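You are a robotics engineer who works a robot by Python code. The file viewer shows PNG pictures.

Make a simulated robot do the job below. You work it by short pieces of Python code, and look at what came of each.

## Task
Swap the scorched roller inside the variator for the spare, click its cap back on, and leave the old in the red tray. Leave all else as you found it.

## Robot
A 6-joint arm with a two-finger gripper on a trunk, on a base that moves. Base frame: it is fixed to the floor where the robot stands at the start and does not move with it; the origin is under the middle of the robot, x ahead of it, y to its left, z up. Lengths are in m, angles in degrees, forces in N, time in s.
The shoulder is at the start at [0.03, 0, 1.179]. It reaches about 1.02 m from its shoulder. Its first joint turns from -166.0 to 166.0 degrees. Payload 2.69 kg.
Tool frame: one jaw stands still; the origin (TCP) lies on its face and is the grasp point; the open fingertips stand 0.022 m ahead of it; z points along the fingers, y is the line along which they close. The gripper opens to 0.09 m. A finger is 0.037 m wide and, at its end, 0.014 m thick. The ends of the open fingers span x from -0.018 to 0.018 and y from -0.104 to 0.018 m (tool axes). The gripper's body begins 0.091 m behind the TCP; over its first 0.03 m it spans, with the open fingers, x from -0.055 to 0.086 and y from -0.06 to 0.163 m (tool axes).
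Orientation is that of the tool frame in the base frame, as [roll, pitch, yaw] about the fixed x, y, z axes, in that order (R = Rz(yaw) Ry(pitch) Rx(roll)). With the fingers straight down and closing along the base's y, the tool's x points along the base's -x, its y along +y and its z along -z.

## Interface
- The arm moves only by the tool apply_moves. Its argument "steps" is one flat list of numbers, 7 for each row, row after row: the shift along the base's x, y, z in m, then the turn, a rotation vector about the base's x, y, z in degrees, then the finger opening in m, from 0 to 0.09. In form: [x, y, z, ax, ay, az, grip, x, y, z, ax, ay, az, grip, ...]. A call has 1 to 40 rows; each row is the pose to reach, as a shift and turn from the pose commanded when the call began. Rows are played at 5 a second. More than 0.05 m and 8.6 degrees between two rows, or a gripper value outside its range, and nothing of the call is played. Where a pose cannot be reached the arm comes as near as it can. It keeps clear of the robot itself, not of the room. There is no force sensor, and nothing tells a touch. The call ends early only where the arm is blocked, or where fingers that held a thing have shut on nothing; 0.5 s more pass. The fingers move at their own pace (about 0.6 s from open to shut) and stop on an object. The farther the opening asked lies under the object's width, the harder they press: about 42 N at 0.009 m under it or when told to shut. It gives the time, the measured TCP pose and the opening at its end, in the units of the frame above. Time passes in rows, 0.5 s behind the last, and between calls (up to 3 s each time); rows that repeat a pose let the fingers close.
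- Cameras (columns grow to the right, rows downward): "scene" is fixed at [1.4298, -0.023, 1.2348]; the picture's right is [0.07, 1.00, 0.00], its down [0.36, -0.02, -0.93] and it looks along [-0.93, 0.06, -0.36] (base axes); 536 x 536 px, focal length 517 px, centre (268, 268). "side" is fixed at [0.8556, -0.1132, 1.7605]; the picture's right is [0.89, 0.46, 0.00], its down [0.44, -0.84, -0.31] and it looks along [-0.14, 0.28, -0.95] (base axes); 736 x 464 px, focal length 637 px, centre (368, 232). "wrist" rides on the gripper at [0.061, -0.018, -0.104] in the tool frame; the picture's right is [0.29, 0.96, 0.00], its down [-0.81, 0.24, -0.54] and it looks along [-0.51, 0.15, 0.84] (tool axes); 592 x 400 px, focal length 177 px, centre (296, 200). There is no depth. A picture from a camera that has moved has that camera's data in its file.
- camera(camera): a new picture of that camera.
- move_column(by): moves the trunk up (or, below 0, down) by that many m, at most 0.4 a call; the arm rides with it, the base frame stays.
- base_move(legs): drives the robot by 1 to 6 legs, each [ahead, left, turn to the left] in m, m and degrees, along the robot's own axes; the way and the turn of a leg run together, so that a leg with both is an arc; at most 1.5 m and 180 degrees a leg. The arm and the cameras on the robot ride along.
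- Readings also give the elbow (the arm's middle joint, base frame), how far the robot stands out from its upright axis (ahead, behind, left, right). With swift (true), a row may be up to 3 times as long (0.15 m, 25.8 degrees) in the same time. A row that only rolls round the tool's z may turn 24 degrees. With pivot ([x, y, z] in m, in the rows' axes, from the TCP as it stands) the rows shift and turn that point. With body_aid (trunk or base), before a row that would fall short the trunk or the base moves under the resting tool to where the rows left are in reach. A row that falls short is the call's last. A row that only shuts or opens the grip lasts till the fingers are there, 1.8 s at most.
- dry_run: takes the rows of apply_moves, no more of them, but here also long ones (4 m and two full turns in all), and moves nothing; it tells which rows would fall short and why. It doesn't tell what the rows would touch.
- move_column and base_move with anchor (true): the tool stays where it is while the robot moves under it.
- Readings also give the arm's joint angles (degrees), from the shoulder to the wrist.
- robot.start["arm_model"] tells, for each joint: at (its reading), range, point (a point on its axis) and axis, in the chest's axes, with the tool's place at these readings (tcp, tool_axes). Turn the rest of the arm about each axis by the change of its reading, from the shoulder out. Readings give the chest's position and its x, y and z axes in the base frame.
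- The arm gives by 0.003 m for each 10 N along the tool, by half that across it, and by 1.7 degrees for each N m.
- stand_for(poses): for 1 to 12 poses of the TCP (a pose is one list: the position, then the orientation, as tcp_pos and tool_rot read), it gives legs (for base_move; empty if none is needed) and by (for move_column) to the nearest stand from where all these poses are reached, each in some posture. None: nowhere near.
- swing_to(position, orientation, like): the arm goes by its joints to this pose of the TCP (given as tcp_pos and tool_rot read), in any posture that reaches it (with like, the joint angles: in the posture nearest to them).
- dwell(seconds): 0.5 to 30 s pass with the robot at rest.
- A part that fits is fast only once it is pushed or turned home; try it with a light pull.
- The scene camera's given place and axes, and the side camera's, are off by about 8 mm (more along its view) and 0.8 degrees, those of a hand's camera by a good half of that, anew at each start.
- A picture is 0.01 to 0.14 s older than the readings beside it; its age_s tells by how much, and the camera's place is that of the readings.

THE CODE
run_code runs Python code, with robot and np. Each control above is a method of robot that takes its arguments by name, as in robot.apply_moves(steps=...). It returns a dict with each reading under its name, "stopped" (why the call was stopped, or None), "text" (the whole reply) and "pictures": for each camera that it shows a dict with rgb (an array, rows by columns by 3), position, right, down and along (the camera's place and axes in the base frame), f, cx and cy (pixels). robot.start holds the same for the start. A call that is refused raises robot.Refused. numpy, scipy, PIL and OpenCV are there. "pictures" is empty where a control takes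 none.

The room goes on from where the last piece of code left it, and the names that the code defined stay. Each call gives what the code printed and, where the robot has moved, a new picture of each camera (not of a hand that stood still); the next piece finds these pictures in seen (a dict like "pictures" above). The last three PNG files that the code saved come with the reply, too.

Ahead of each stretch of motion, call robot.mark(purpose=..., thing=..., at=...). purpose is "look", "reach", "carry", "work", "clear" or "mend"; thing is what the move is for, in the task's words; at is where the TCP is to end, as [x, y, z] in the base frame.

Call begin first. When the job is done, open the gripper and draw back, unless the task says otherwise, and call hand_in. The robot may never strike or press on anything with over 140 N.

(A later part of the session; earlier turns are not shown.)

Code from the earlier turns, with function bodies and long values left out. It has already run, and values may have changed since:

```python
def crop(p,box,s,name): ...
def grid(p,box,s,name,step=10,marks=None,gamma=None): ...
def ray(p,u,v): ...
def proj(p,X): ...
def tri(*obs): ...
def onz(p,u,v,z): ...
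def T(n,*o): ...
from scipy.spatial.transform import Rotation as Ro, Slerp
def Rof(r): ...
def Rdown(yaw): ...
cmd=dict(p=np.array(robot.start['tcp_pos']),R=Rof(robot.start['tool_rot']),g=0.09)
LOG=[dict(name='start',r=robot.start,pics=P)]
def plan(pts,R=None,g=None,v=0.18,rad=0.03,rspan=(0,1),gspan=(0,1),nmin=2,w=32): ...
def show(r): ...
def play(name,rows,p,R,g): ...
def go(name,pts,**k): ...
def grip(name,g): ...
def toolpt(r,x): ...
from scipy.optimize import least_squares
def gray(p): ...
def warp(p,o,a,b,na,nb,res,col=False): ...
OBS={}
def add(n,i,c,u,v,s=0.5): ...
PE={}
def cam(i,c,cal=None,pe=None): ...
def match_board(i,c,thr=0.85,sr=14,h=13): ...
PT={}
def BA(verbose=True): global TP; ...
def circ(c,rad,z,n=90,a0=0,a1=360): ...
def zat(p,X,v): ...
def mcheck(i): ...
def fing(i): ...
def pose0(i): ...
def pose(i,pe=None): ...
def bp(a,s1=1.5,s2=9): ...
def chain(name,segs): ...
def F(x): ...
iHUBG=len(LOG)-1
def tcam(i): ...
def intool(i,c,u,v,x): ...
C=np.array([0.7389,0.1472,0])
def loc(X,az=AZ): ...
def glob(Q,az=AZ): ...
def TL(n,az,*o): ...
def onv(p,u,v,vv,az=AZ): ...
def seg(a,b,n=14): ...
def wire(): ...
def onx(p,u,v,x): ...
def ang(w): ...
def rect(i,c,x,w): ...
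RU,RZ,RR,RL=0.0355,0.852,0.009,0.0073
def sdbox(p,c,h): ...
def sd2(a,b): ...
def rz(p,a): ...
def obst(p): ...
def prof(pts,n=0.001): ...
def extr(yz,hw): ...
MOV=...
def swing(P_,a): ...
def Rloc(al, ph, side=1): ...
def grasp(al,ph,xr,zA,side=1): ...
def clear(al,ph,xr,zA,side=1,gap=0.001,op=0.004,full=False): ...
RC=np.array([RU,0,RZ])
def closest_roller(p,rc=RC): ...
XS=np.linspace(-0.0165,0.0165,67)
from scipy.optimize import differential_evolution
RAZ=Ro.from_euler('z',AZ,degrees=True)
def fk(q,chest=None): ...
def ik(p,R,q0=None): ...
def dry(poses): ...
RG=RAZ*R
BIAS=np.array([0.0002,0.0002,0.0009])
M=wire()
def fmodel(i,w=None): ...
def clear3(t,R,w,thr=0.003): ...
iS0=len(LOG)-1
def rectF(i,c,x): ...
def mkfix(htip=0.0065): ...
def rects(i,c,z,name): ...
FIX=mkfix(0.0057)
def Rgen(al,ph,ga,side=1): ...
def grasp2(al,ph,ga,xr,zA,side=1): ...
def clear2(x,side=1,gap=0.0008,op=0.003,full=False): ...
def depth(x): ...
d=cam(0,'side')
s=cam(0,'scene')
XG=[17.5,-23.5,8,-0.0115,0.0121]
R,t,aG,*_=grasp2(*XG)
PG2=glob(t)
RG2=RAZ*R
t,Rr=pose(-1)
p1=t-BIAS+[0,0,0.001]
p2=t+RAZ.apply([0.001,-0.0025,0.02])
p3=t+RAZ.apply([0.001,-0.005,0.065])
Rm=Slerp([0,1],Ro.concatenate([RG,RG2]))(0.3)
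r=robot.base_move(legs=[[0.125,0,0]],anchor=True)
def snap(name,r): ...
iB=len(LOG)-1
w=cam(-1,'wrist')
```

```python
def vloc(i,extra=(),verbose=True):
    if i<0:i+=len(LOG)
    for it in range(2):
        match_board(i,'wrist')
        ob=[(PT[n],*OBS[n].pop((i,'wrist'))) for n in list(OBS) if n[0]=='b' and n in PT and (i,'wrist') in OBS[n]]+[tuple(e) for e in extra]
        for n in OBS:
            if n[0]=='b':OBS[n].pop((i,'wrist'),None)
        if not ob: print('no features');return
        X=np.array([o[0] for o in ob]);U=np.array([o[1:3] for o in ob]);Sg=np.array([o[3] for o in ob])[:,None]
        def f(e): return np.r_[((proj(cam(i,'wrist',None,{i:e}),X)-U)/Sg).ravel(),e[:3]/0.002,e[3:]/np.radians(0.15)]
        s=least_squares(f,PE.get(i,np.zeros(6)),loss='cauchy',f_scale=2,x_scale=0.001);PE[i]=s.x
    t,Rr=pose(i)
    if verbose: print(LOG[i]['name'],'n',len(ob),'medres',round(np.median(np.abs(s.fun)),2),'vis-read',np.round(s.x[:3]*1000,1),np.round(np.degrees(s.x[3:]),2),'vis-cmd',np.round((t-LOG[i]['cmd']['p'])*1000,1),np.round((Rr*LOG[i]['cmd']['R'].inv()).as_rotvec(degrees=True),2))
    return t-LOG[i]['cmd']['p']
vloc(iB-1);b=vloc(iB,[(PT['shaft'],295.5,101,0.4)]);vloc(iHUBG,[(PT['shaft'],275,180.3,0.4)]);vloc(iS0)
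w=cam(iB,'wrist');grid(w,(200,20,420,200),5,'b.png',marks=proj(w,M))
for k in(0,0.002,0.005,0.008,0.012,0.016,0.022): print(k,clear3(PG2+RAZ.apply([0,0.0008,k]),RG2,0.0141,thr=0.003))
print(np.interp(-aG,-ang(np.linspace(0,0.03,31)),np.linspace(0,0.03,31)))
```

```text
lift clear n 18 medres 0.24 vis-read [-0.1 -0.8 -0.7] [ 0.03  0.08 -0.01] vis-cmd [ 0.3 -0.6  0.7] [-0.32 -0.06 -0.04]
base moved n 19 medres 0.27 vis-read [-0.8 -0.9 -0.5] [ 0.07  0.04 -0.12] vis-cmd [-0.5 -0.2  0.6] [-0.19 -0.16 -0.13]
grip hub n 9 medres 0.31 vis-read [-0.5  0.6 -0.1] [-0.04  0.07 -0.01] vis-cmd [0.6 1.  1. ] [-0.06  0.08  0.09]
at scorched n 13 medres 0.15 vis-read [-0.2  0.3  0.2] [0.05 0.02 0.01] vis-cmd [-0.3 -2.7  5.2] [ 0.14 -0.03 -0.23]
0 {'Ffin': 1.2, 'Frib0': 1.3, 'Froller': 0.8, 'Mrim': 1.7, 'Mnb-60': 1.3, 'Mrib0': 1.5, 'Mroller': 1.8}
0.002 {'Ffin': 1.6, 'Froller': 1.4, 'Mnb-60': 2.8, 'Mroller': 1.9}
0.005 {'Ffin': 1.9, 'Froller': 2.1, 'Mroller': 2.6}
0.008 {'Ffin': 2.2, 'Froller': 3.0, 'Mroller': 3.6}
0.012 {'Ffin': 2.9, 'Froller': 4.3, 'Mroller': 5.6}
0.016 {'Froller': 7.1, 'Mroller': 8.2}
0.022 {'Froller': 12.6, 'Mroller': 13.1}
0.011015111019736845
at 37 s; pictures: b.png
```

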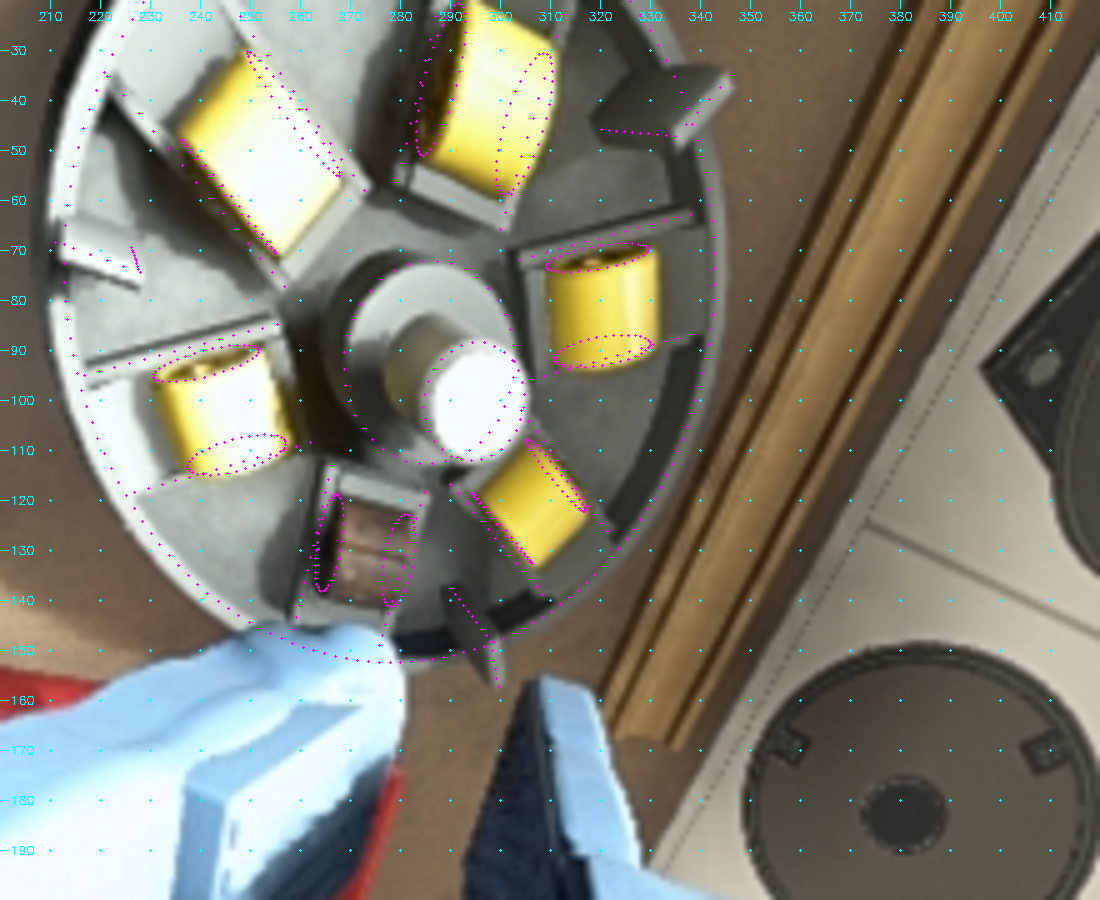

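```python
BIAS=b.copy()
tgt=PG2+RAZ.apply([0,0.0008,0.014])-BIAS
kw=dict(pts=[tgt+[0.002,0,0.02],tgt],R=RG2,rspan=(0,0.8),v=0.06,rad=0.012)
rows,*_=plan(**kw)
def pathclear(rows,w=None):
    o=[]
    for q in rows:
        c=clear3(cmd['p']+BIAS+q[:3],Ro.from_rotvec(q[3:6],degrees=True)*cmd['R'],q[6] if w is None else w,thr=1);k=min(c,key=c.get);o.append((k,c[k]))
    return o
pc=pathclear(rows);dr=robot.dry_run(steps=F(rows.ravel()))['text'];print(pc,dr)
if min(c for k,c in pc)>2 and 'every row' in dr:
    robot.mark(purpose='reach',thing='scorched roller',at=F(tgt))
    r=chain('above scorched 2',[kw]);b=vloc(-1)
    s=cam(-1,'scene');grid(s,(320,300,400,365),13,'a.png',gamma=0.7,marks=proj(s,fmodel(-1)),step=5)
    w=cam(-1,'wrist');grid(w,(210,70,370,210),7,'b.png',gamma=0.8,marks=proj(w,M))
```

```text
[('Fshaft', 40.2), ('Fshaft', 34.9), ('Fshaft', 27.9), ('Fshaft', 20.4), ('Fshaft', 13.5), ('Ffin', 5.3), ('Ffin', 3.4), ('Ffin', 3.2)] every row is in reach
stopped None | tcp [0.7734, 0.1568, 0.8916] rot [161.4, -31.1, -168.6] w 0.0141 | cmd [0.7737 0.1567 0.8894] err mm [-0.3  0.1  2.2] rot err [-0.16 -0.04 -0.  ] | q [-8.1, 76.7, 0.0, 42.1, 16.7, 92.8, -2.2]
above scorched 2 n 17 medres 0.19 vis-read [-0.2  0.2  0.1] [-0.   -0.    0.05] vis-cmd [-0.3  0.5  1.4] [-0.22 -0.09  0.2 ]
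at 39 s; pictures: scene, wrist, side, a.png, b.png
```

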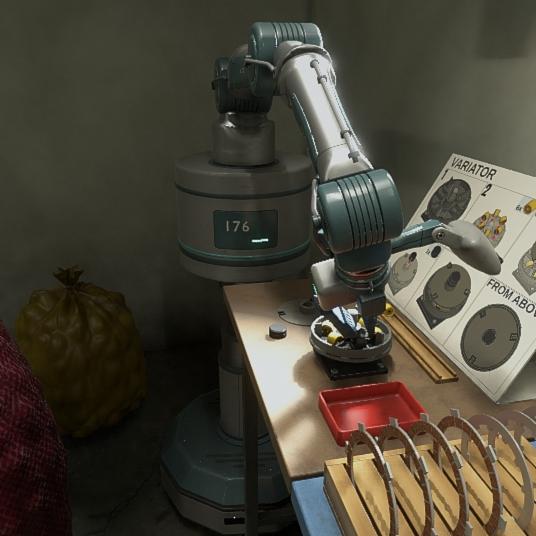

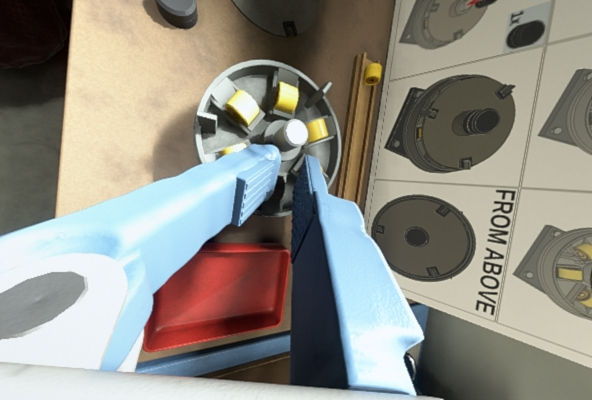

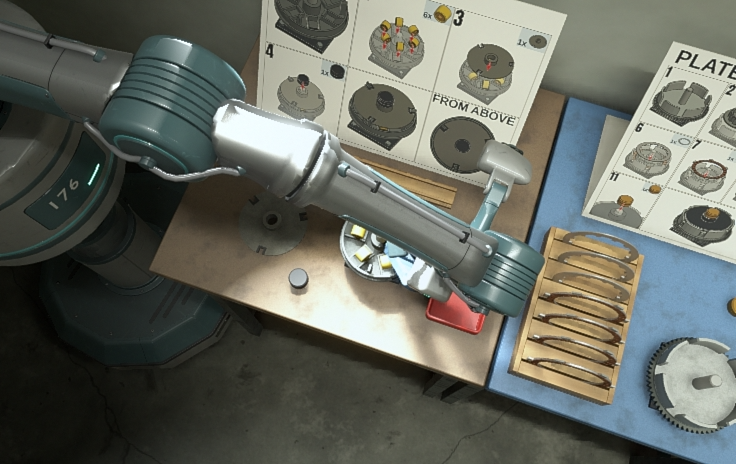

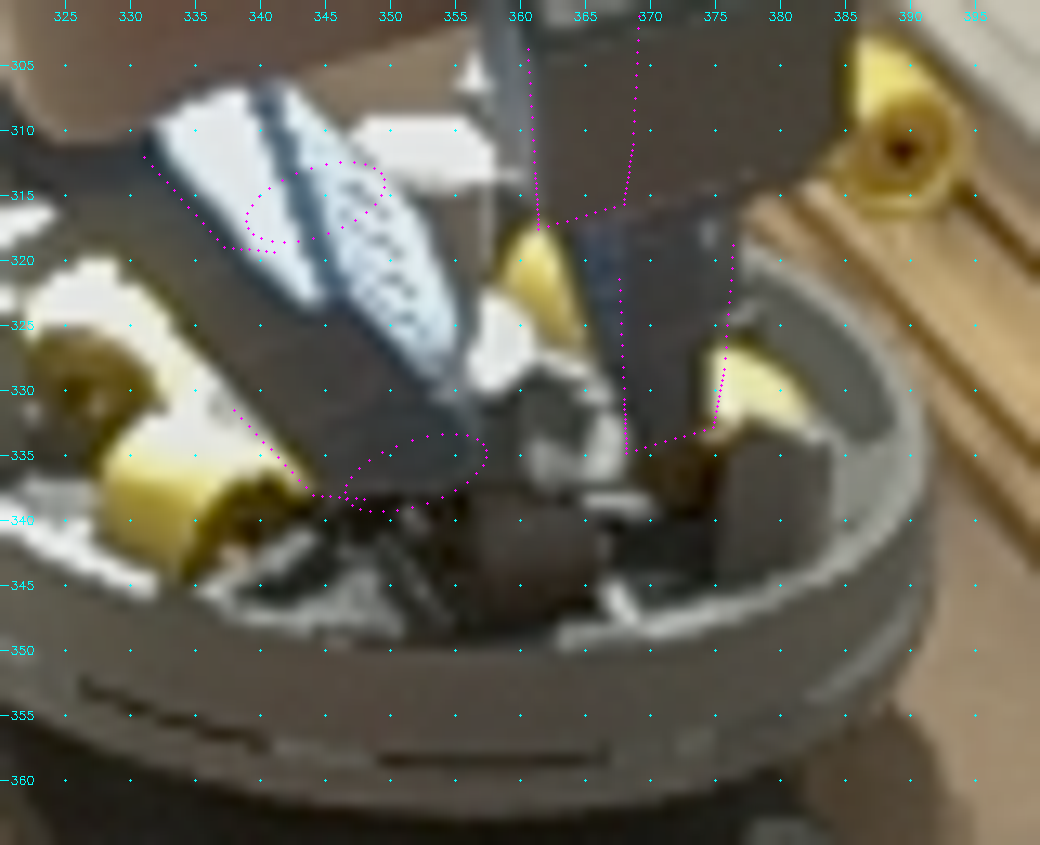

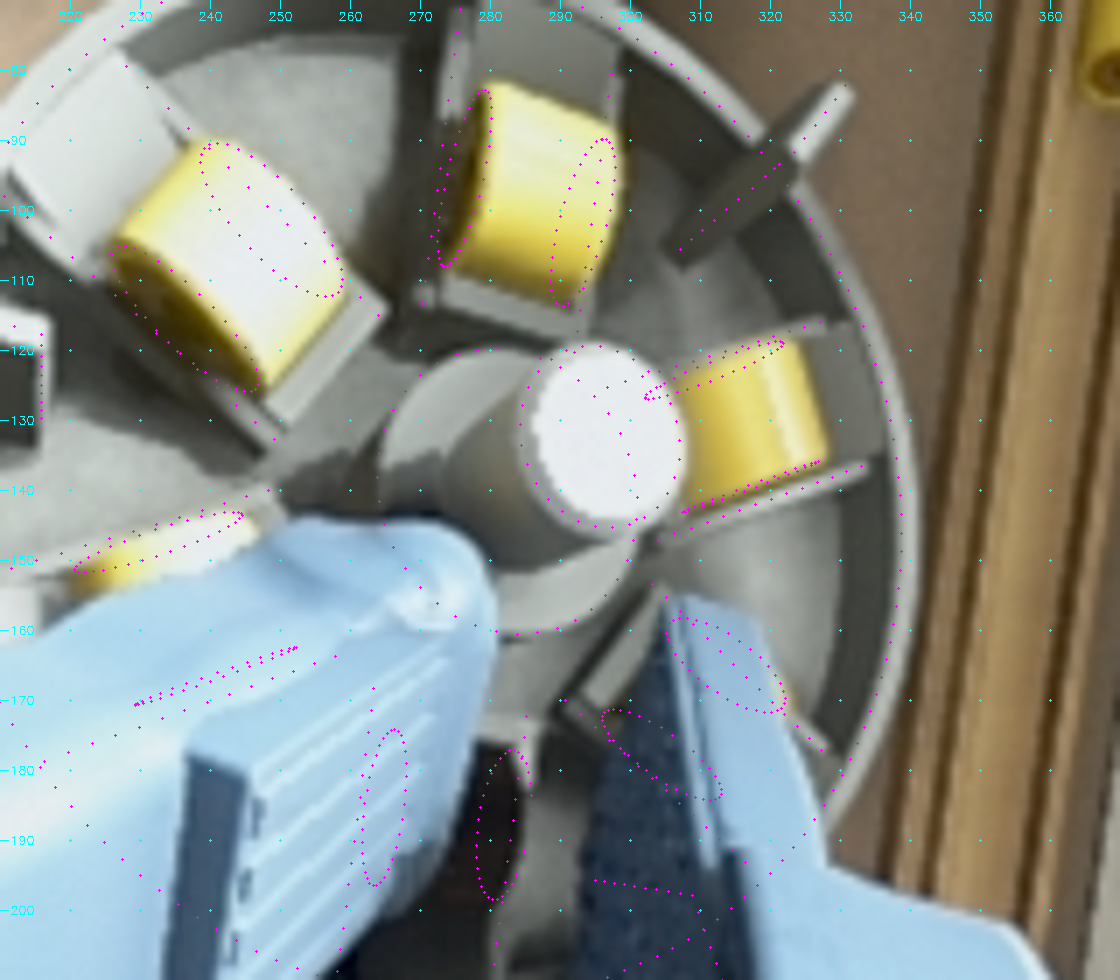

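```python
iSH2=len(LOG)-1;BIAS=b.copy()
tgt=PG2+RAZ.apply([0.0002,0.0008,-0.0004])-BIAS
print(tgt-cmd['p'])
robot.mark(purpose='reach',thing='scorched roller',at=F(tgt))
r=go('at scorched 2',[tgt],v=0.02);b=vloc(-1);iS2=len(LOG)-1
print(clear3(*pose(-1),r['width']))
s=cam(-1,'scene');grid(s,(320,300,400,365),13,'a.png',gamma=0.55,step=5)
w=cam(-1,'wrist');grid(w,(235,120,345,230),9,'b.png',gamma=0.6,marks=proj(w,M))
```

```text
[ 0.     -0.0006 -0.0152]
stopped None | tcp [0.7751, 0.1567, 0.8772] rot [161.5, -31.0, -168.3] w 0.0146 | cmd [0.7737 0.1561 0.8742] err mm [1.4 0.6 3. ] rot err [-0.22 -0.15  0.35] | q [-8.0, 78.3, 0.0, 40.9, 16.7, 92.3, -2.5]
at scorched 2 n 15 medres 0.22 vis-read [-0.6 -0.1  0.5] [ 0.01 -0.05  0.01] vis-cmd [0.5 0.5 3. ] [-0.21 -0.15  0.28]
{'Ffin': 1.1, 'Frib0': 2.3, 'Froller': 1.2, 'Mrim': 1.8, 'Mnb-60': 2.3, 'Mrib0': 2.6, 'Mroller': 2.5}
at 40 s; pictures: scene, wrist, side, a.png, b.png
```

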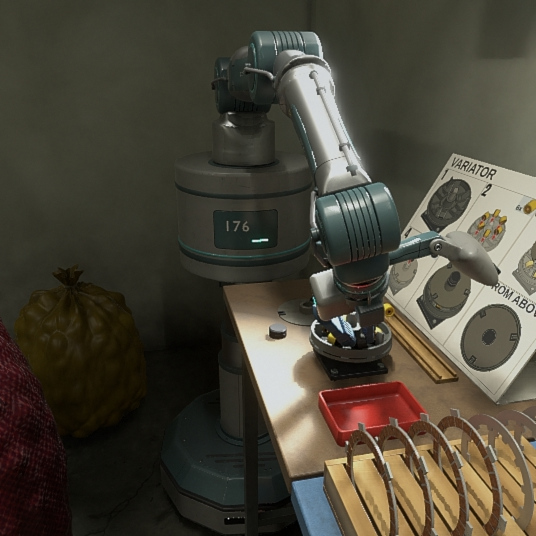

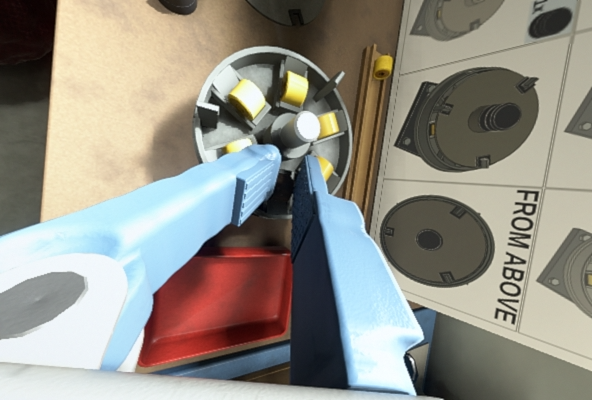

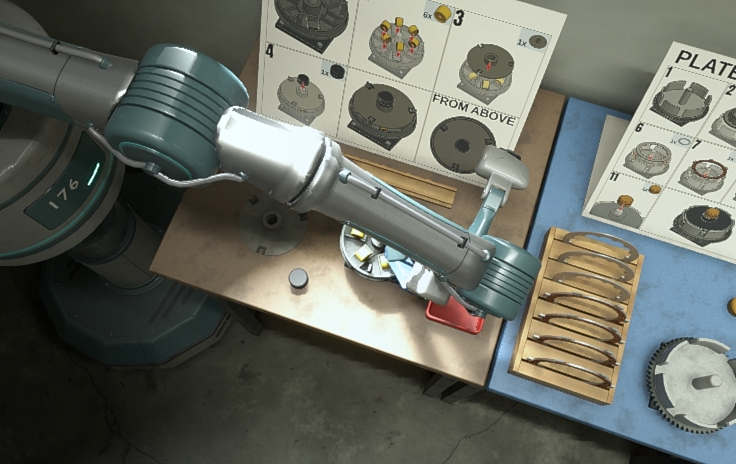

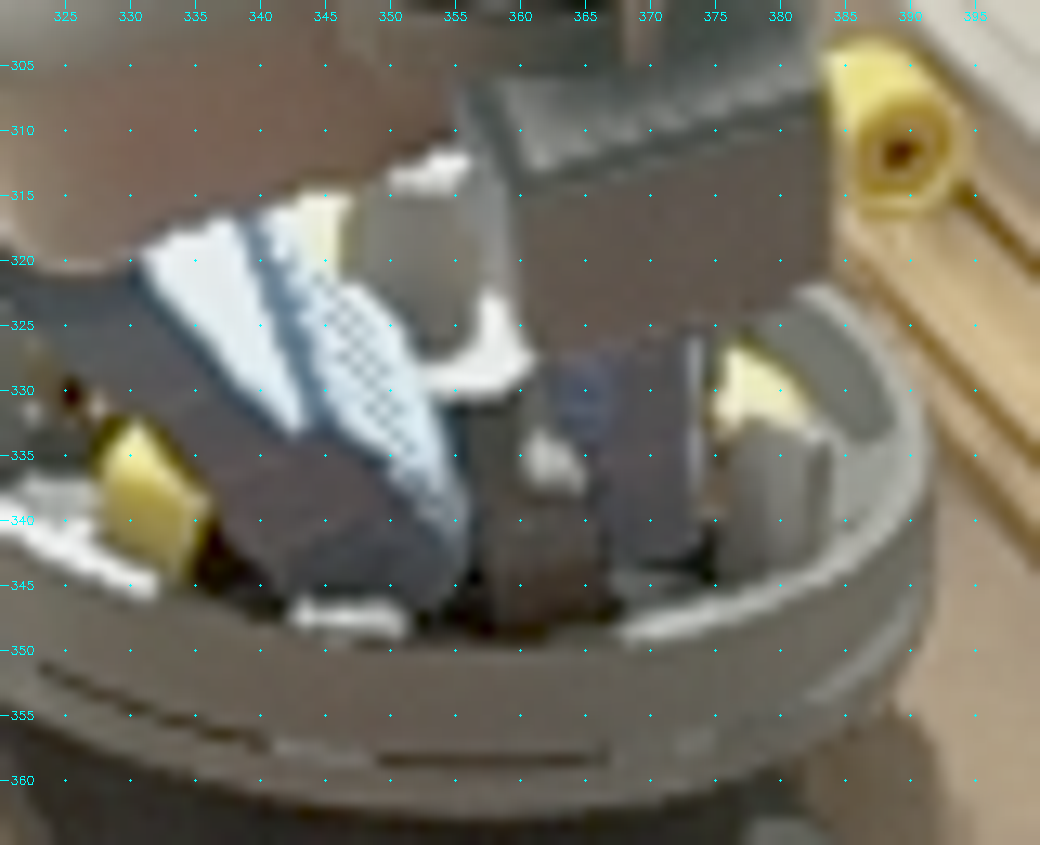

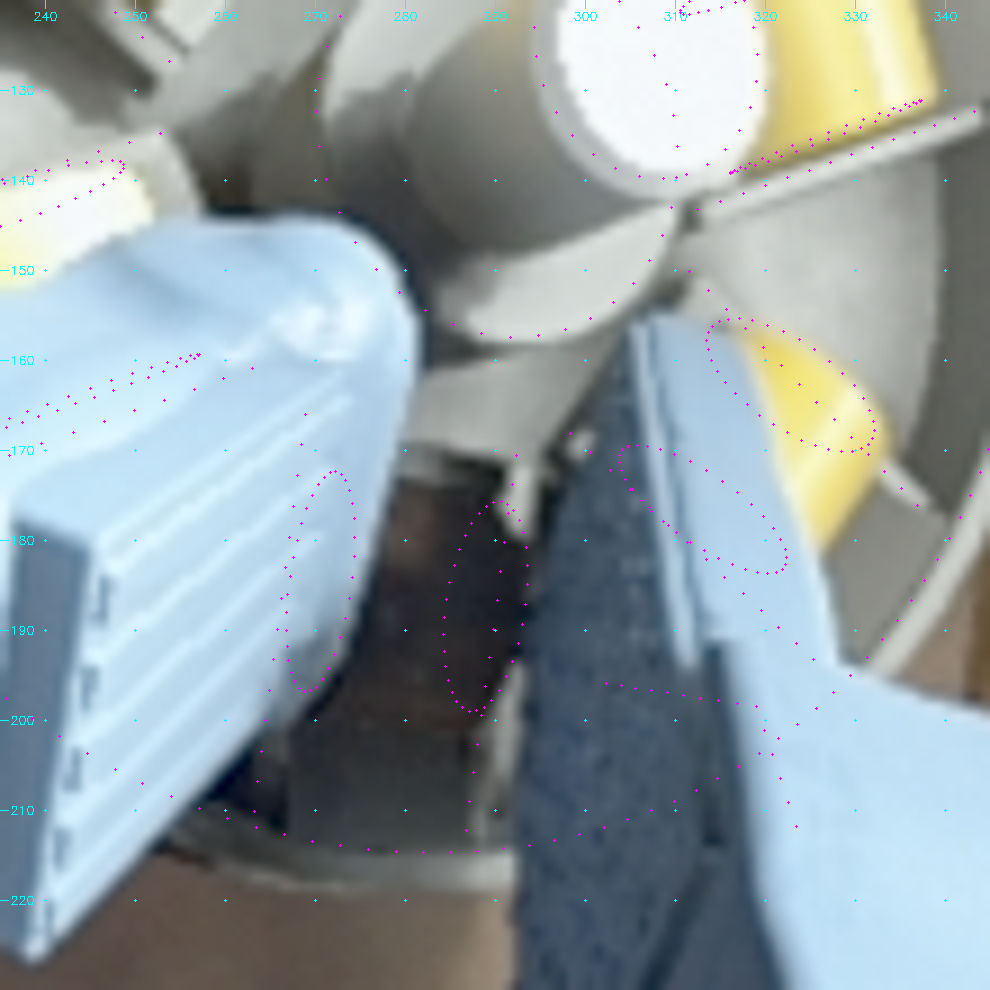

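```python
tgt=cmd['p']+RAZ.apply([-0.0002,-0.0007,0.0003])
robot.mark(purpose='reach',thing='scorched roller',at=F(tgt))
r=chain('grip scorched',[dict(hold=3,p=tgt,g=0.0065)]);b=vloc(-1);iS3=len(LOG)-1
print(clear3(*pose(-1),r['width']))
s=cam(-1,'scene');grid(s,(320,300,400,365),13,'a.png',gamma=0.55,step=5)
w=cam(-1,'wrist');grid(w,(235,120,345,230),9,'b.png',gamma=0.6,marks=proj(w,M))
```

```text
stopped None | tcp [0.7741, 0.1562, 0.8765] rot [161.4, -31.0, -168.3] w 0.0125 | cmd [0.7736 0.1554 0.8745] err mm [0.5 0.8 2. ] rot err [-0.14 -0.13  0.3 ] | q [-8.0, 78.4, 0.0, 40.8, 16.8, 92.4, -2.6]
grip scorched n 15 medres 0.22 vis-read [-0.3 -0.2  0.3] [ 0.04 -0.05 -0.03] vis-cmd [0.4 1.  2.4] [-0.1  -0.1   0.23]
{'Ffin': 1.3, 'Frib0': 2.0, 'Froller': 1.0, 'Mrim': 2.7, 'Mrib0': 2.1, 'Mroller': 0.8}
at 41 s; pictures: scene, wrist, side, a.png, b.png
```

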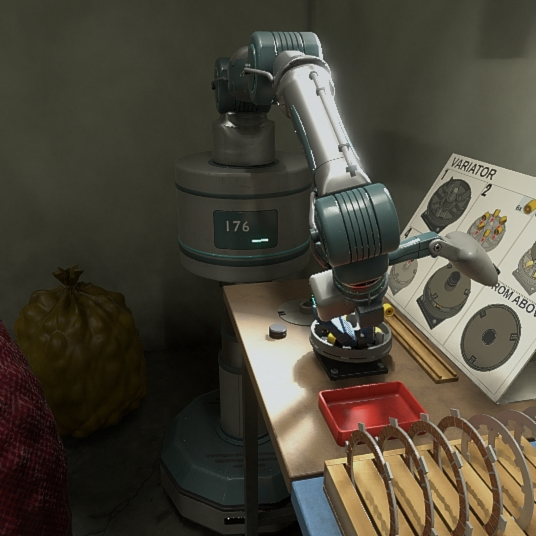

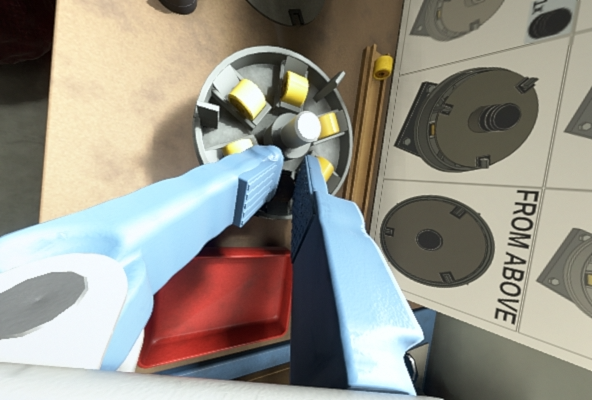

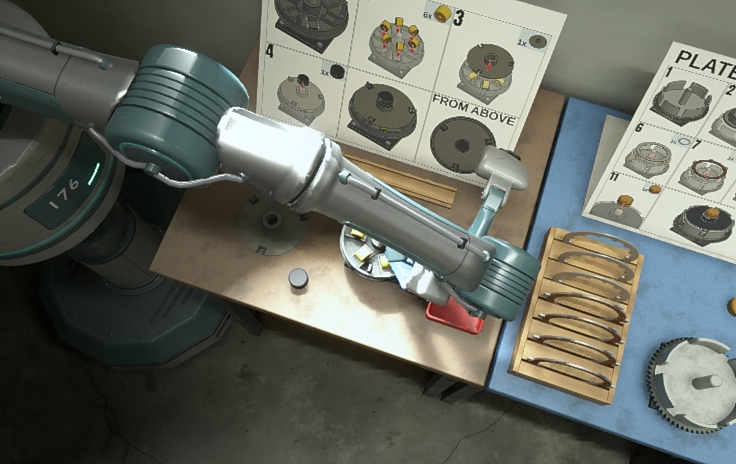

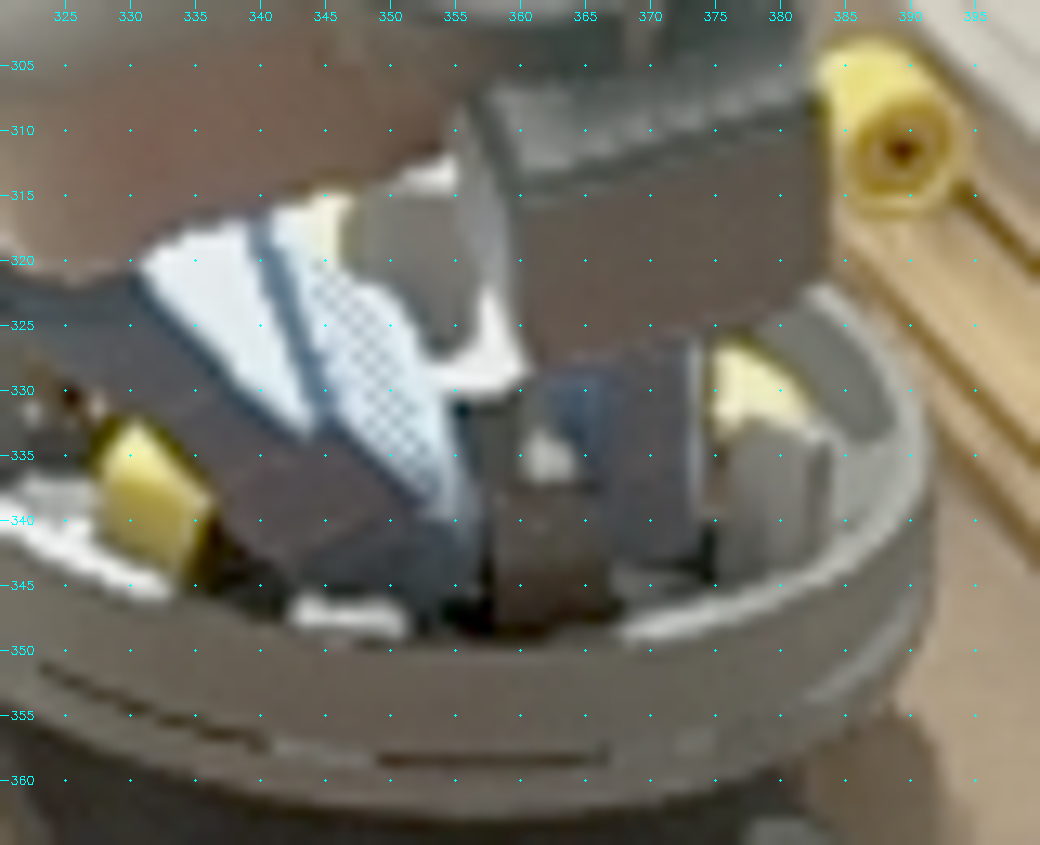

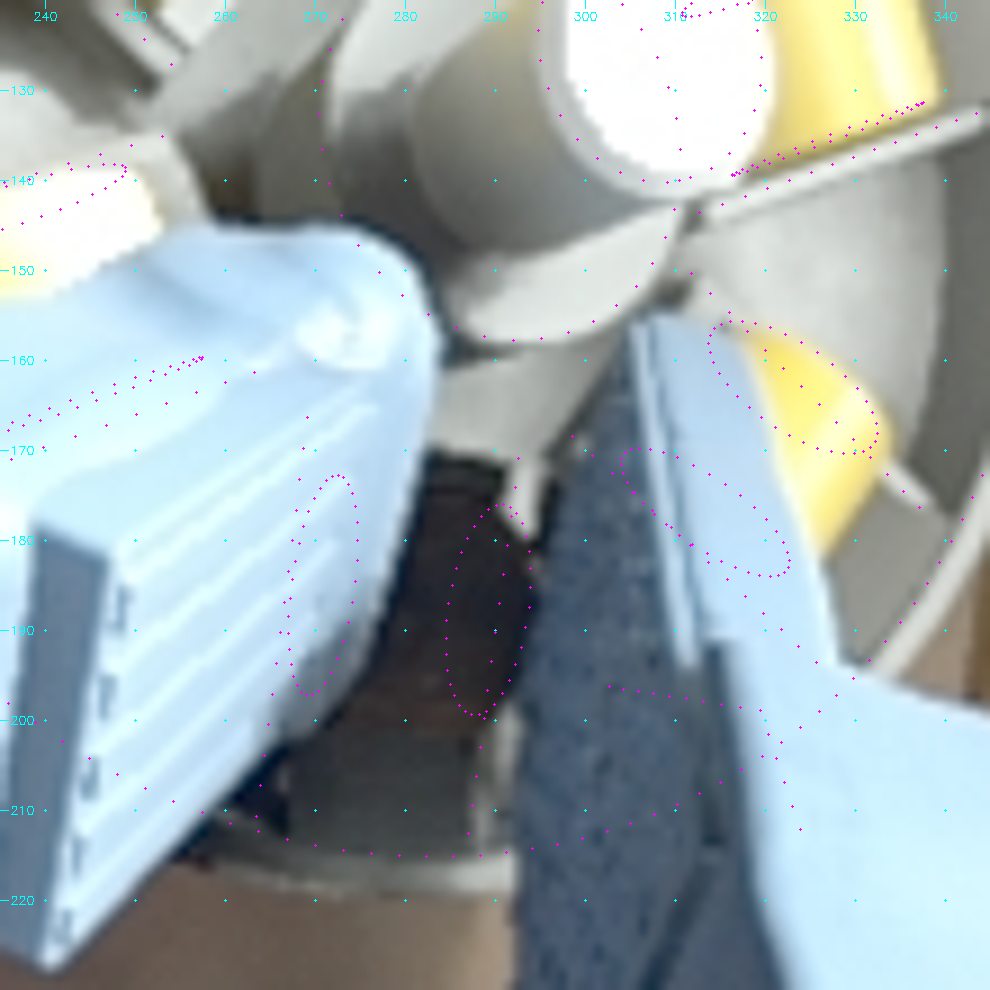

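```python
SG=dict(cmd)
tgt=cmd['p']+[0,0,0.036]
robot.mark(purpose='carry',thing='scorched roller',at=F(tgt))
r=go('lift scorched',[tgt],v=0.04);b=vloc(-1);iS4=len(LOG)-1
s=cam(-1,'scene');grid(s,(315,290,400,365),13,'a.png',gamma=0.55,step=5)
w=cam(-1,'wrist');grid(w,(235,120,345,230),9,'b.png',gamma=0.6)
d=cam(-1,'side');grid(d,(350,215,440,295),11,'c.png',step=5)
```

```text
stopped None | tcp [0.7741, 0.156, 0.913] rot [161.5, -31.0, -168.6] w 0.0125 | cmd [0.7736 0.1554 0.9105] err mm [0.5 0.6 2.5] rot err [-0.22 -0.15  0.05] | q [-8.0, 74.5, 0.0, 43.4, 16.7, 93.6, -2.1]
lift scorched n 17 medres 0.2 vis-read [-0.2 -0.1 -1. ] [-0.01  0.02  0.04] vis-cmd [0.1 0.4 1.4] [-0.26 -0.14  0.2 ]
at 43 s; pictures: scene, wrist, side, a.png, b.png, c.png
```

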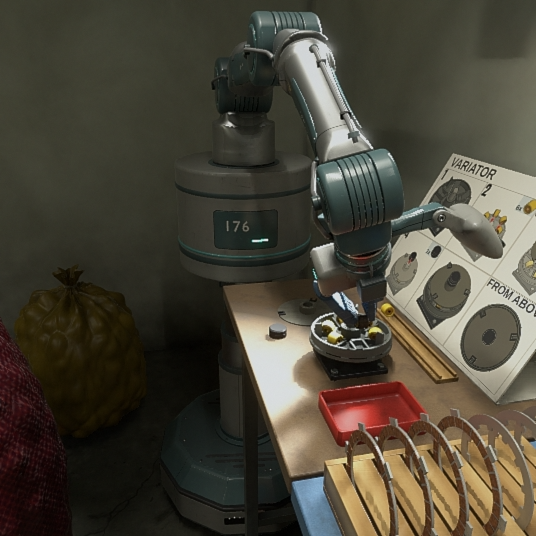

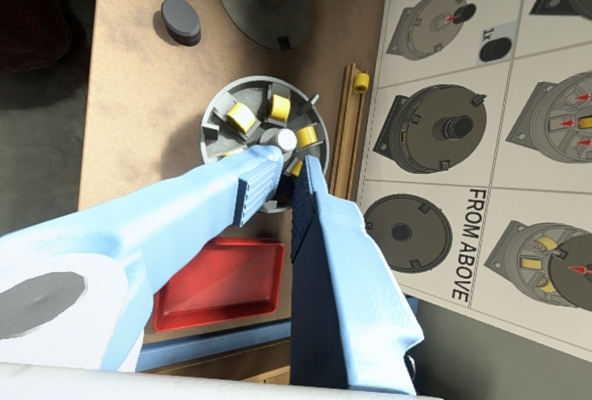

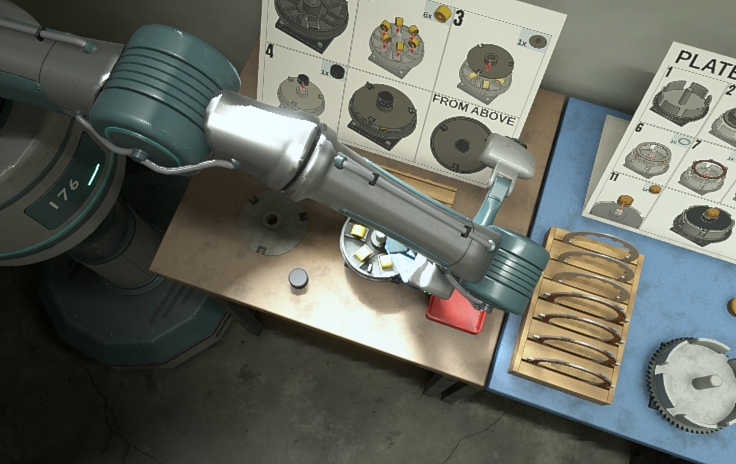

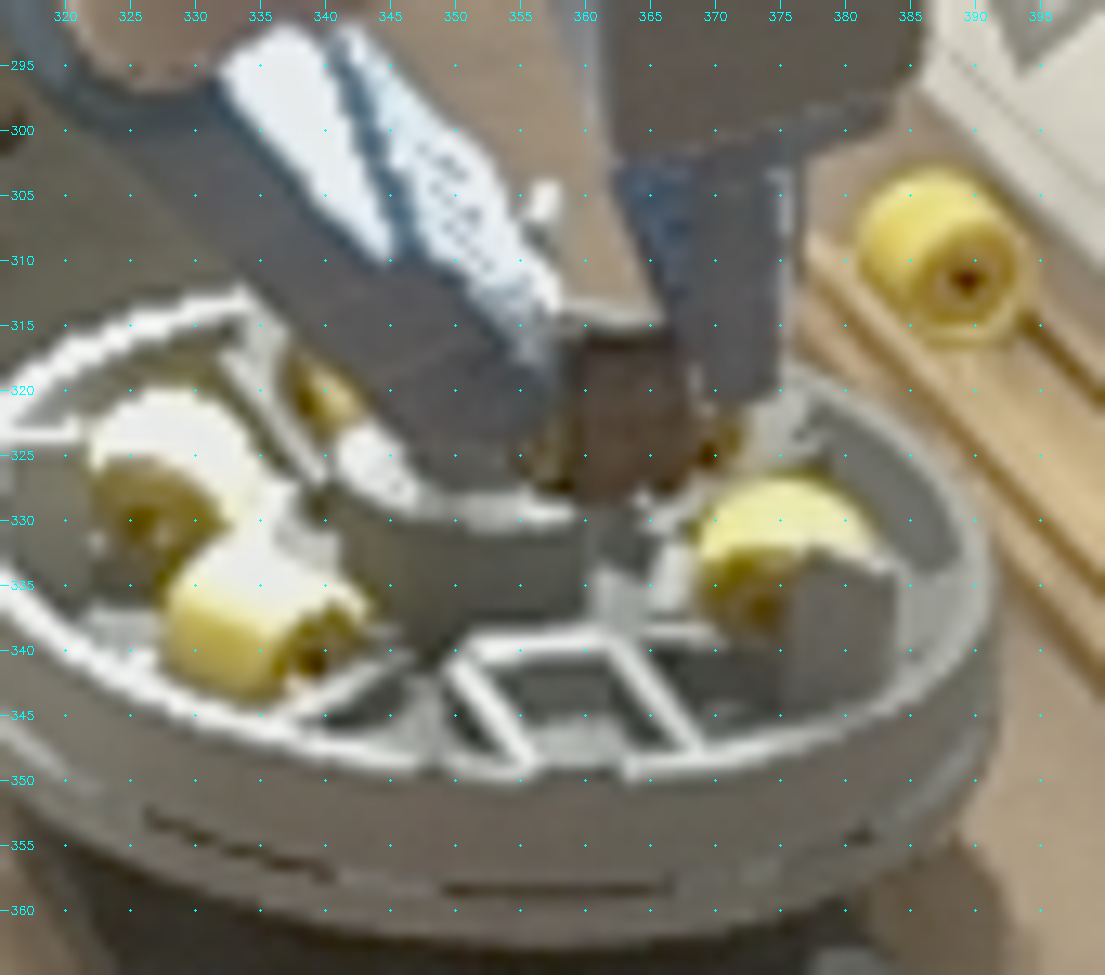

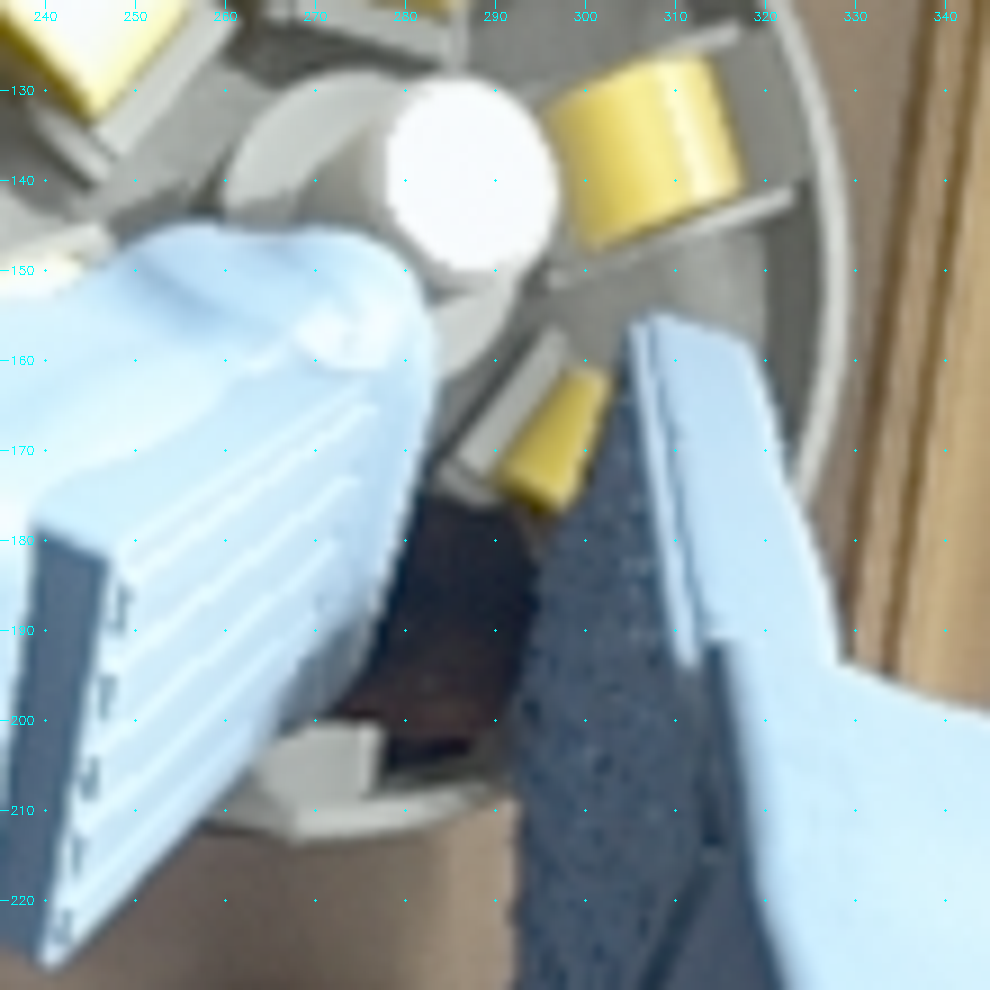

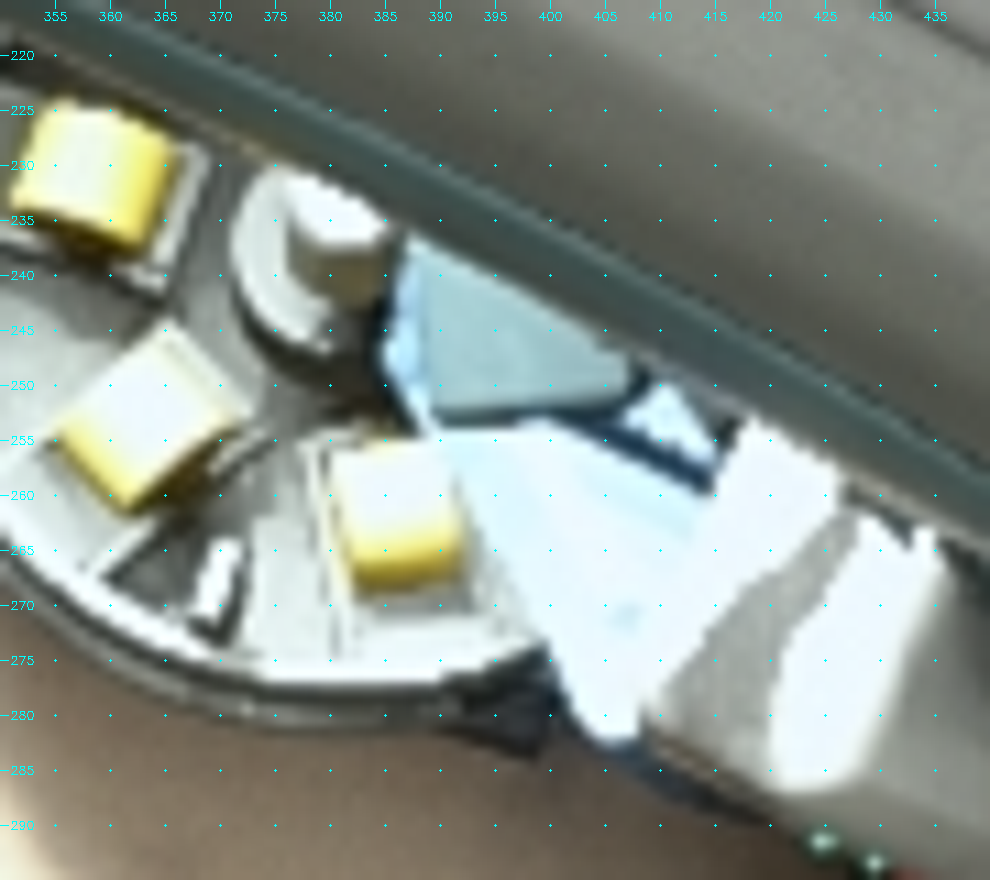

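```python
t,Rr=pose(iS3);RT=Rr.inv().apply(glob(RC+[0,0.0005,0])-t);print('roller in tool',RT)
print('tray floor',tri((cam(0,'scene'),398.5,395),(cam(0,'side'),451,251.5),(cam(1,'wrist'),281,196)),tri((cam(0,'side'),493,266.5),(cam(1,'wrist'),275,224)))
RTR=RAZ*Rgen(17.5,10,8)
PTR=np.array([0.878,0.1455,0.8035+RR])-RTR.apply(RT)-BIAS
body=np.array([[x,y,z] for x in(0.045,0.065,0.086) for y in(-0.045,-0.02,0.01) for z in(-0.091,-0.12)])
B_=PTR+RTR.apply(body);print('body',B_[:,2].min(),np.hypot(*(B_-C)[:,:2].T).min(),'fingers low',(PTR+BIAS+RTR.apply(np.r_[FIX,swing(MOV,ang(0.0125)),swing(MOV,ang(0.022))]))[:,2].min())
kw=dict(pts=[[PTR[0],PTR[1],0.915],PTR],R=RTR,rspan=(0,0.8),v=0.11,rad=0.04)
rows,*_=plan(**kw);pc=pathclear(rows,0.0125);dr=robot.dry_run(steps=F(rows.ravel()))['text'];print(PTR,pc,dr,ik(PTR,RTR))
for q in rows:
    X=cmd['p']+q[:3]+(Ro.from_rotvec(q[3:6],degrees=True)*cmd['R']).apply(np.r_[FIX,swing(MOV,17),[RT]]);rr=np.hypot(*(X-C)[:,:2].T)
    print(round(sd2(rr-0.063,X[:,2]-0.857).min(),3),end=' ')
```

```text
roller in tool [-0.0121 -0.01    0.0195]
tray floor (array([0.8405, 0.1924, 0.8097]), [0.001475534439494089, 0.0017596393686527324, 0.002160243565281701]) (array([0.9071, 0.2045, 0.806 ]), [0.0013440592114922715, 0.001344059211492253])
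body 0.9021185501554032 0.0543529446533628 fingers low 0.808856467203463
[0.8648 0.1462 0.8322] [('Ffin', 18.1), ('Ffin', 21.8), ('Ffin', 29.2), ('Ffin', 38.3), ('Frim', 46.0), ('Ffloor', 36.1), ('Ffloor', 17.5), ('Ffloor', -1.3), ('Ffloor', -16.5), ('Ffloor', -26.6), ('Ffloor', -30.3)] every row is in reach (array([ -5.9,  72.5,   0. ,  56.1,  22.2,  52.7, -19.4]), np.float64(0.0))
0.027 0.028 0.03 0.039 0.043 0.046 0.045 0.046 0.046 0.046 0.046
at 43 s; pictures: scene, wrist, side
```

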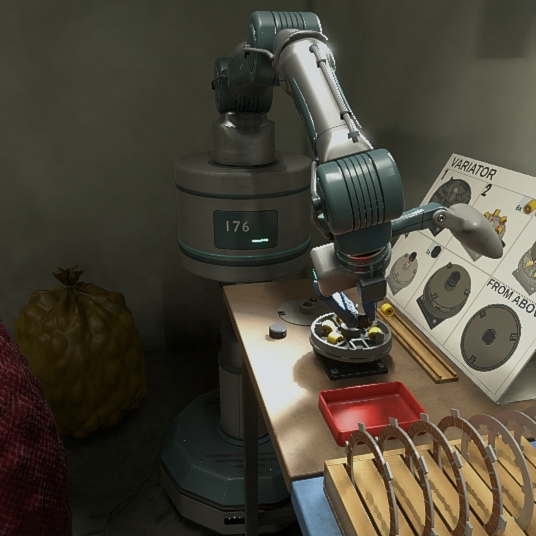

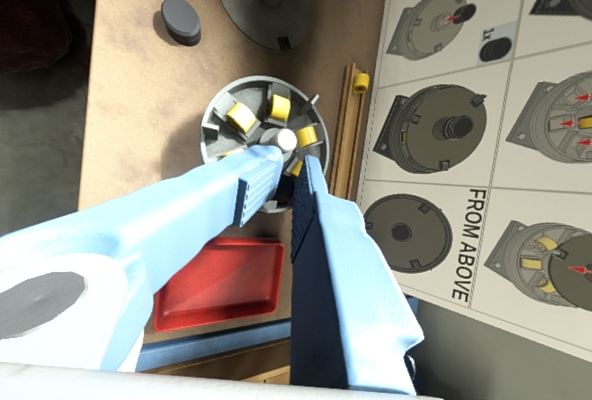

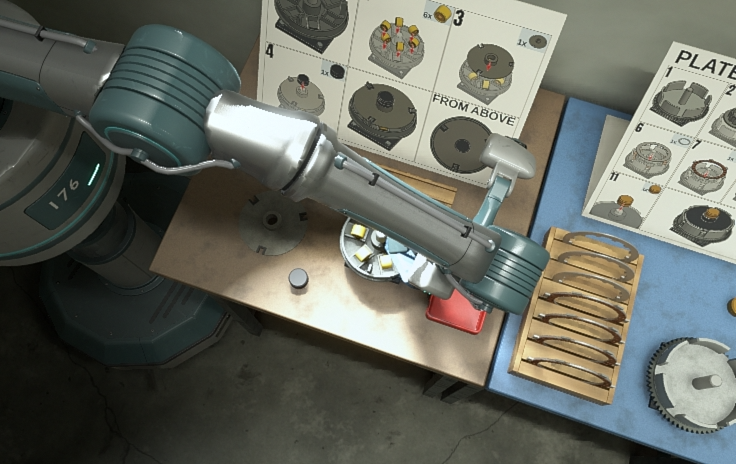

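```python
PTR=np.array([0.890,0.152,0.8042+RR])-RTR.apply(RT)-BIAS
X=PTR+BIAS+RTR.apply(np.r_[FIX,swing(MOV,ang(0.0125)),swing(MOV,ang(0.02))]);X=X[X[:,2]<0.83];print(loc(X).min(0),loc(X).max(0),[loc(PT[n]) for n in('tray1','tray2','tray3')])
robot.mark(purpose='carry',thing='scorched roller',at=F(PTR))
r=chain('scorched to tray',[dict(pts=[[PTR[0],PTR[1],0.915],PTR],R=RTR,rspan=(0,0.8),v=0.10,rad=0.04)]);b=vloc(-1);iTR=len(LOG)-1
s=cam(-1,'scene');grid(s,(315,360,435,450),9,'a.png',gamma=0.7)
w=cam(-1,'wrist');grid(w,(235,120,345,230),9,'b.png',gamma=0.6)
```

```text
[ 0.1196 -0.0611  0.8105] [0.1573 0.0055 0.83  ] [array([ 0.1001, -0.0805,  0.8249]), array([0.0993, 0.0344, 0.8243]), array([ 0.1801, -0.0801,  0.8252])]
stopped None | tcp [0.8766, 0.1531, 0.8344] rot [163.2, 2.4, -169.2] w 0.0125 | cmd [0.8768 0.1527 0.8329] err mm [-0.2  0.4  1.5] rot err [-0.43 -0.12 -0.32] | q [-6.6, 73.6, 0.0, 52.7, 21.1, 54.2, -17.1]
scorched to tray n 1 medres 0.02 vis-read [-0.1  0.   0.3] [0.01 0.   0.  ] vis-cmd [-0.8  0.3  1.5] [-0.46 -0.16 -0.31]
at 46 s; pictures: scene, wrist, side, a.png, b.png
```

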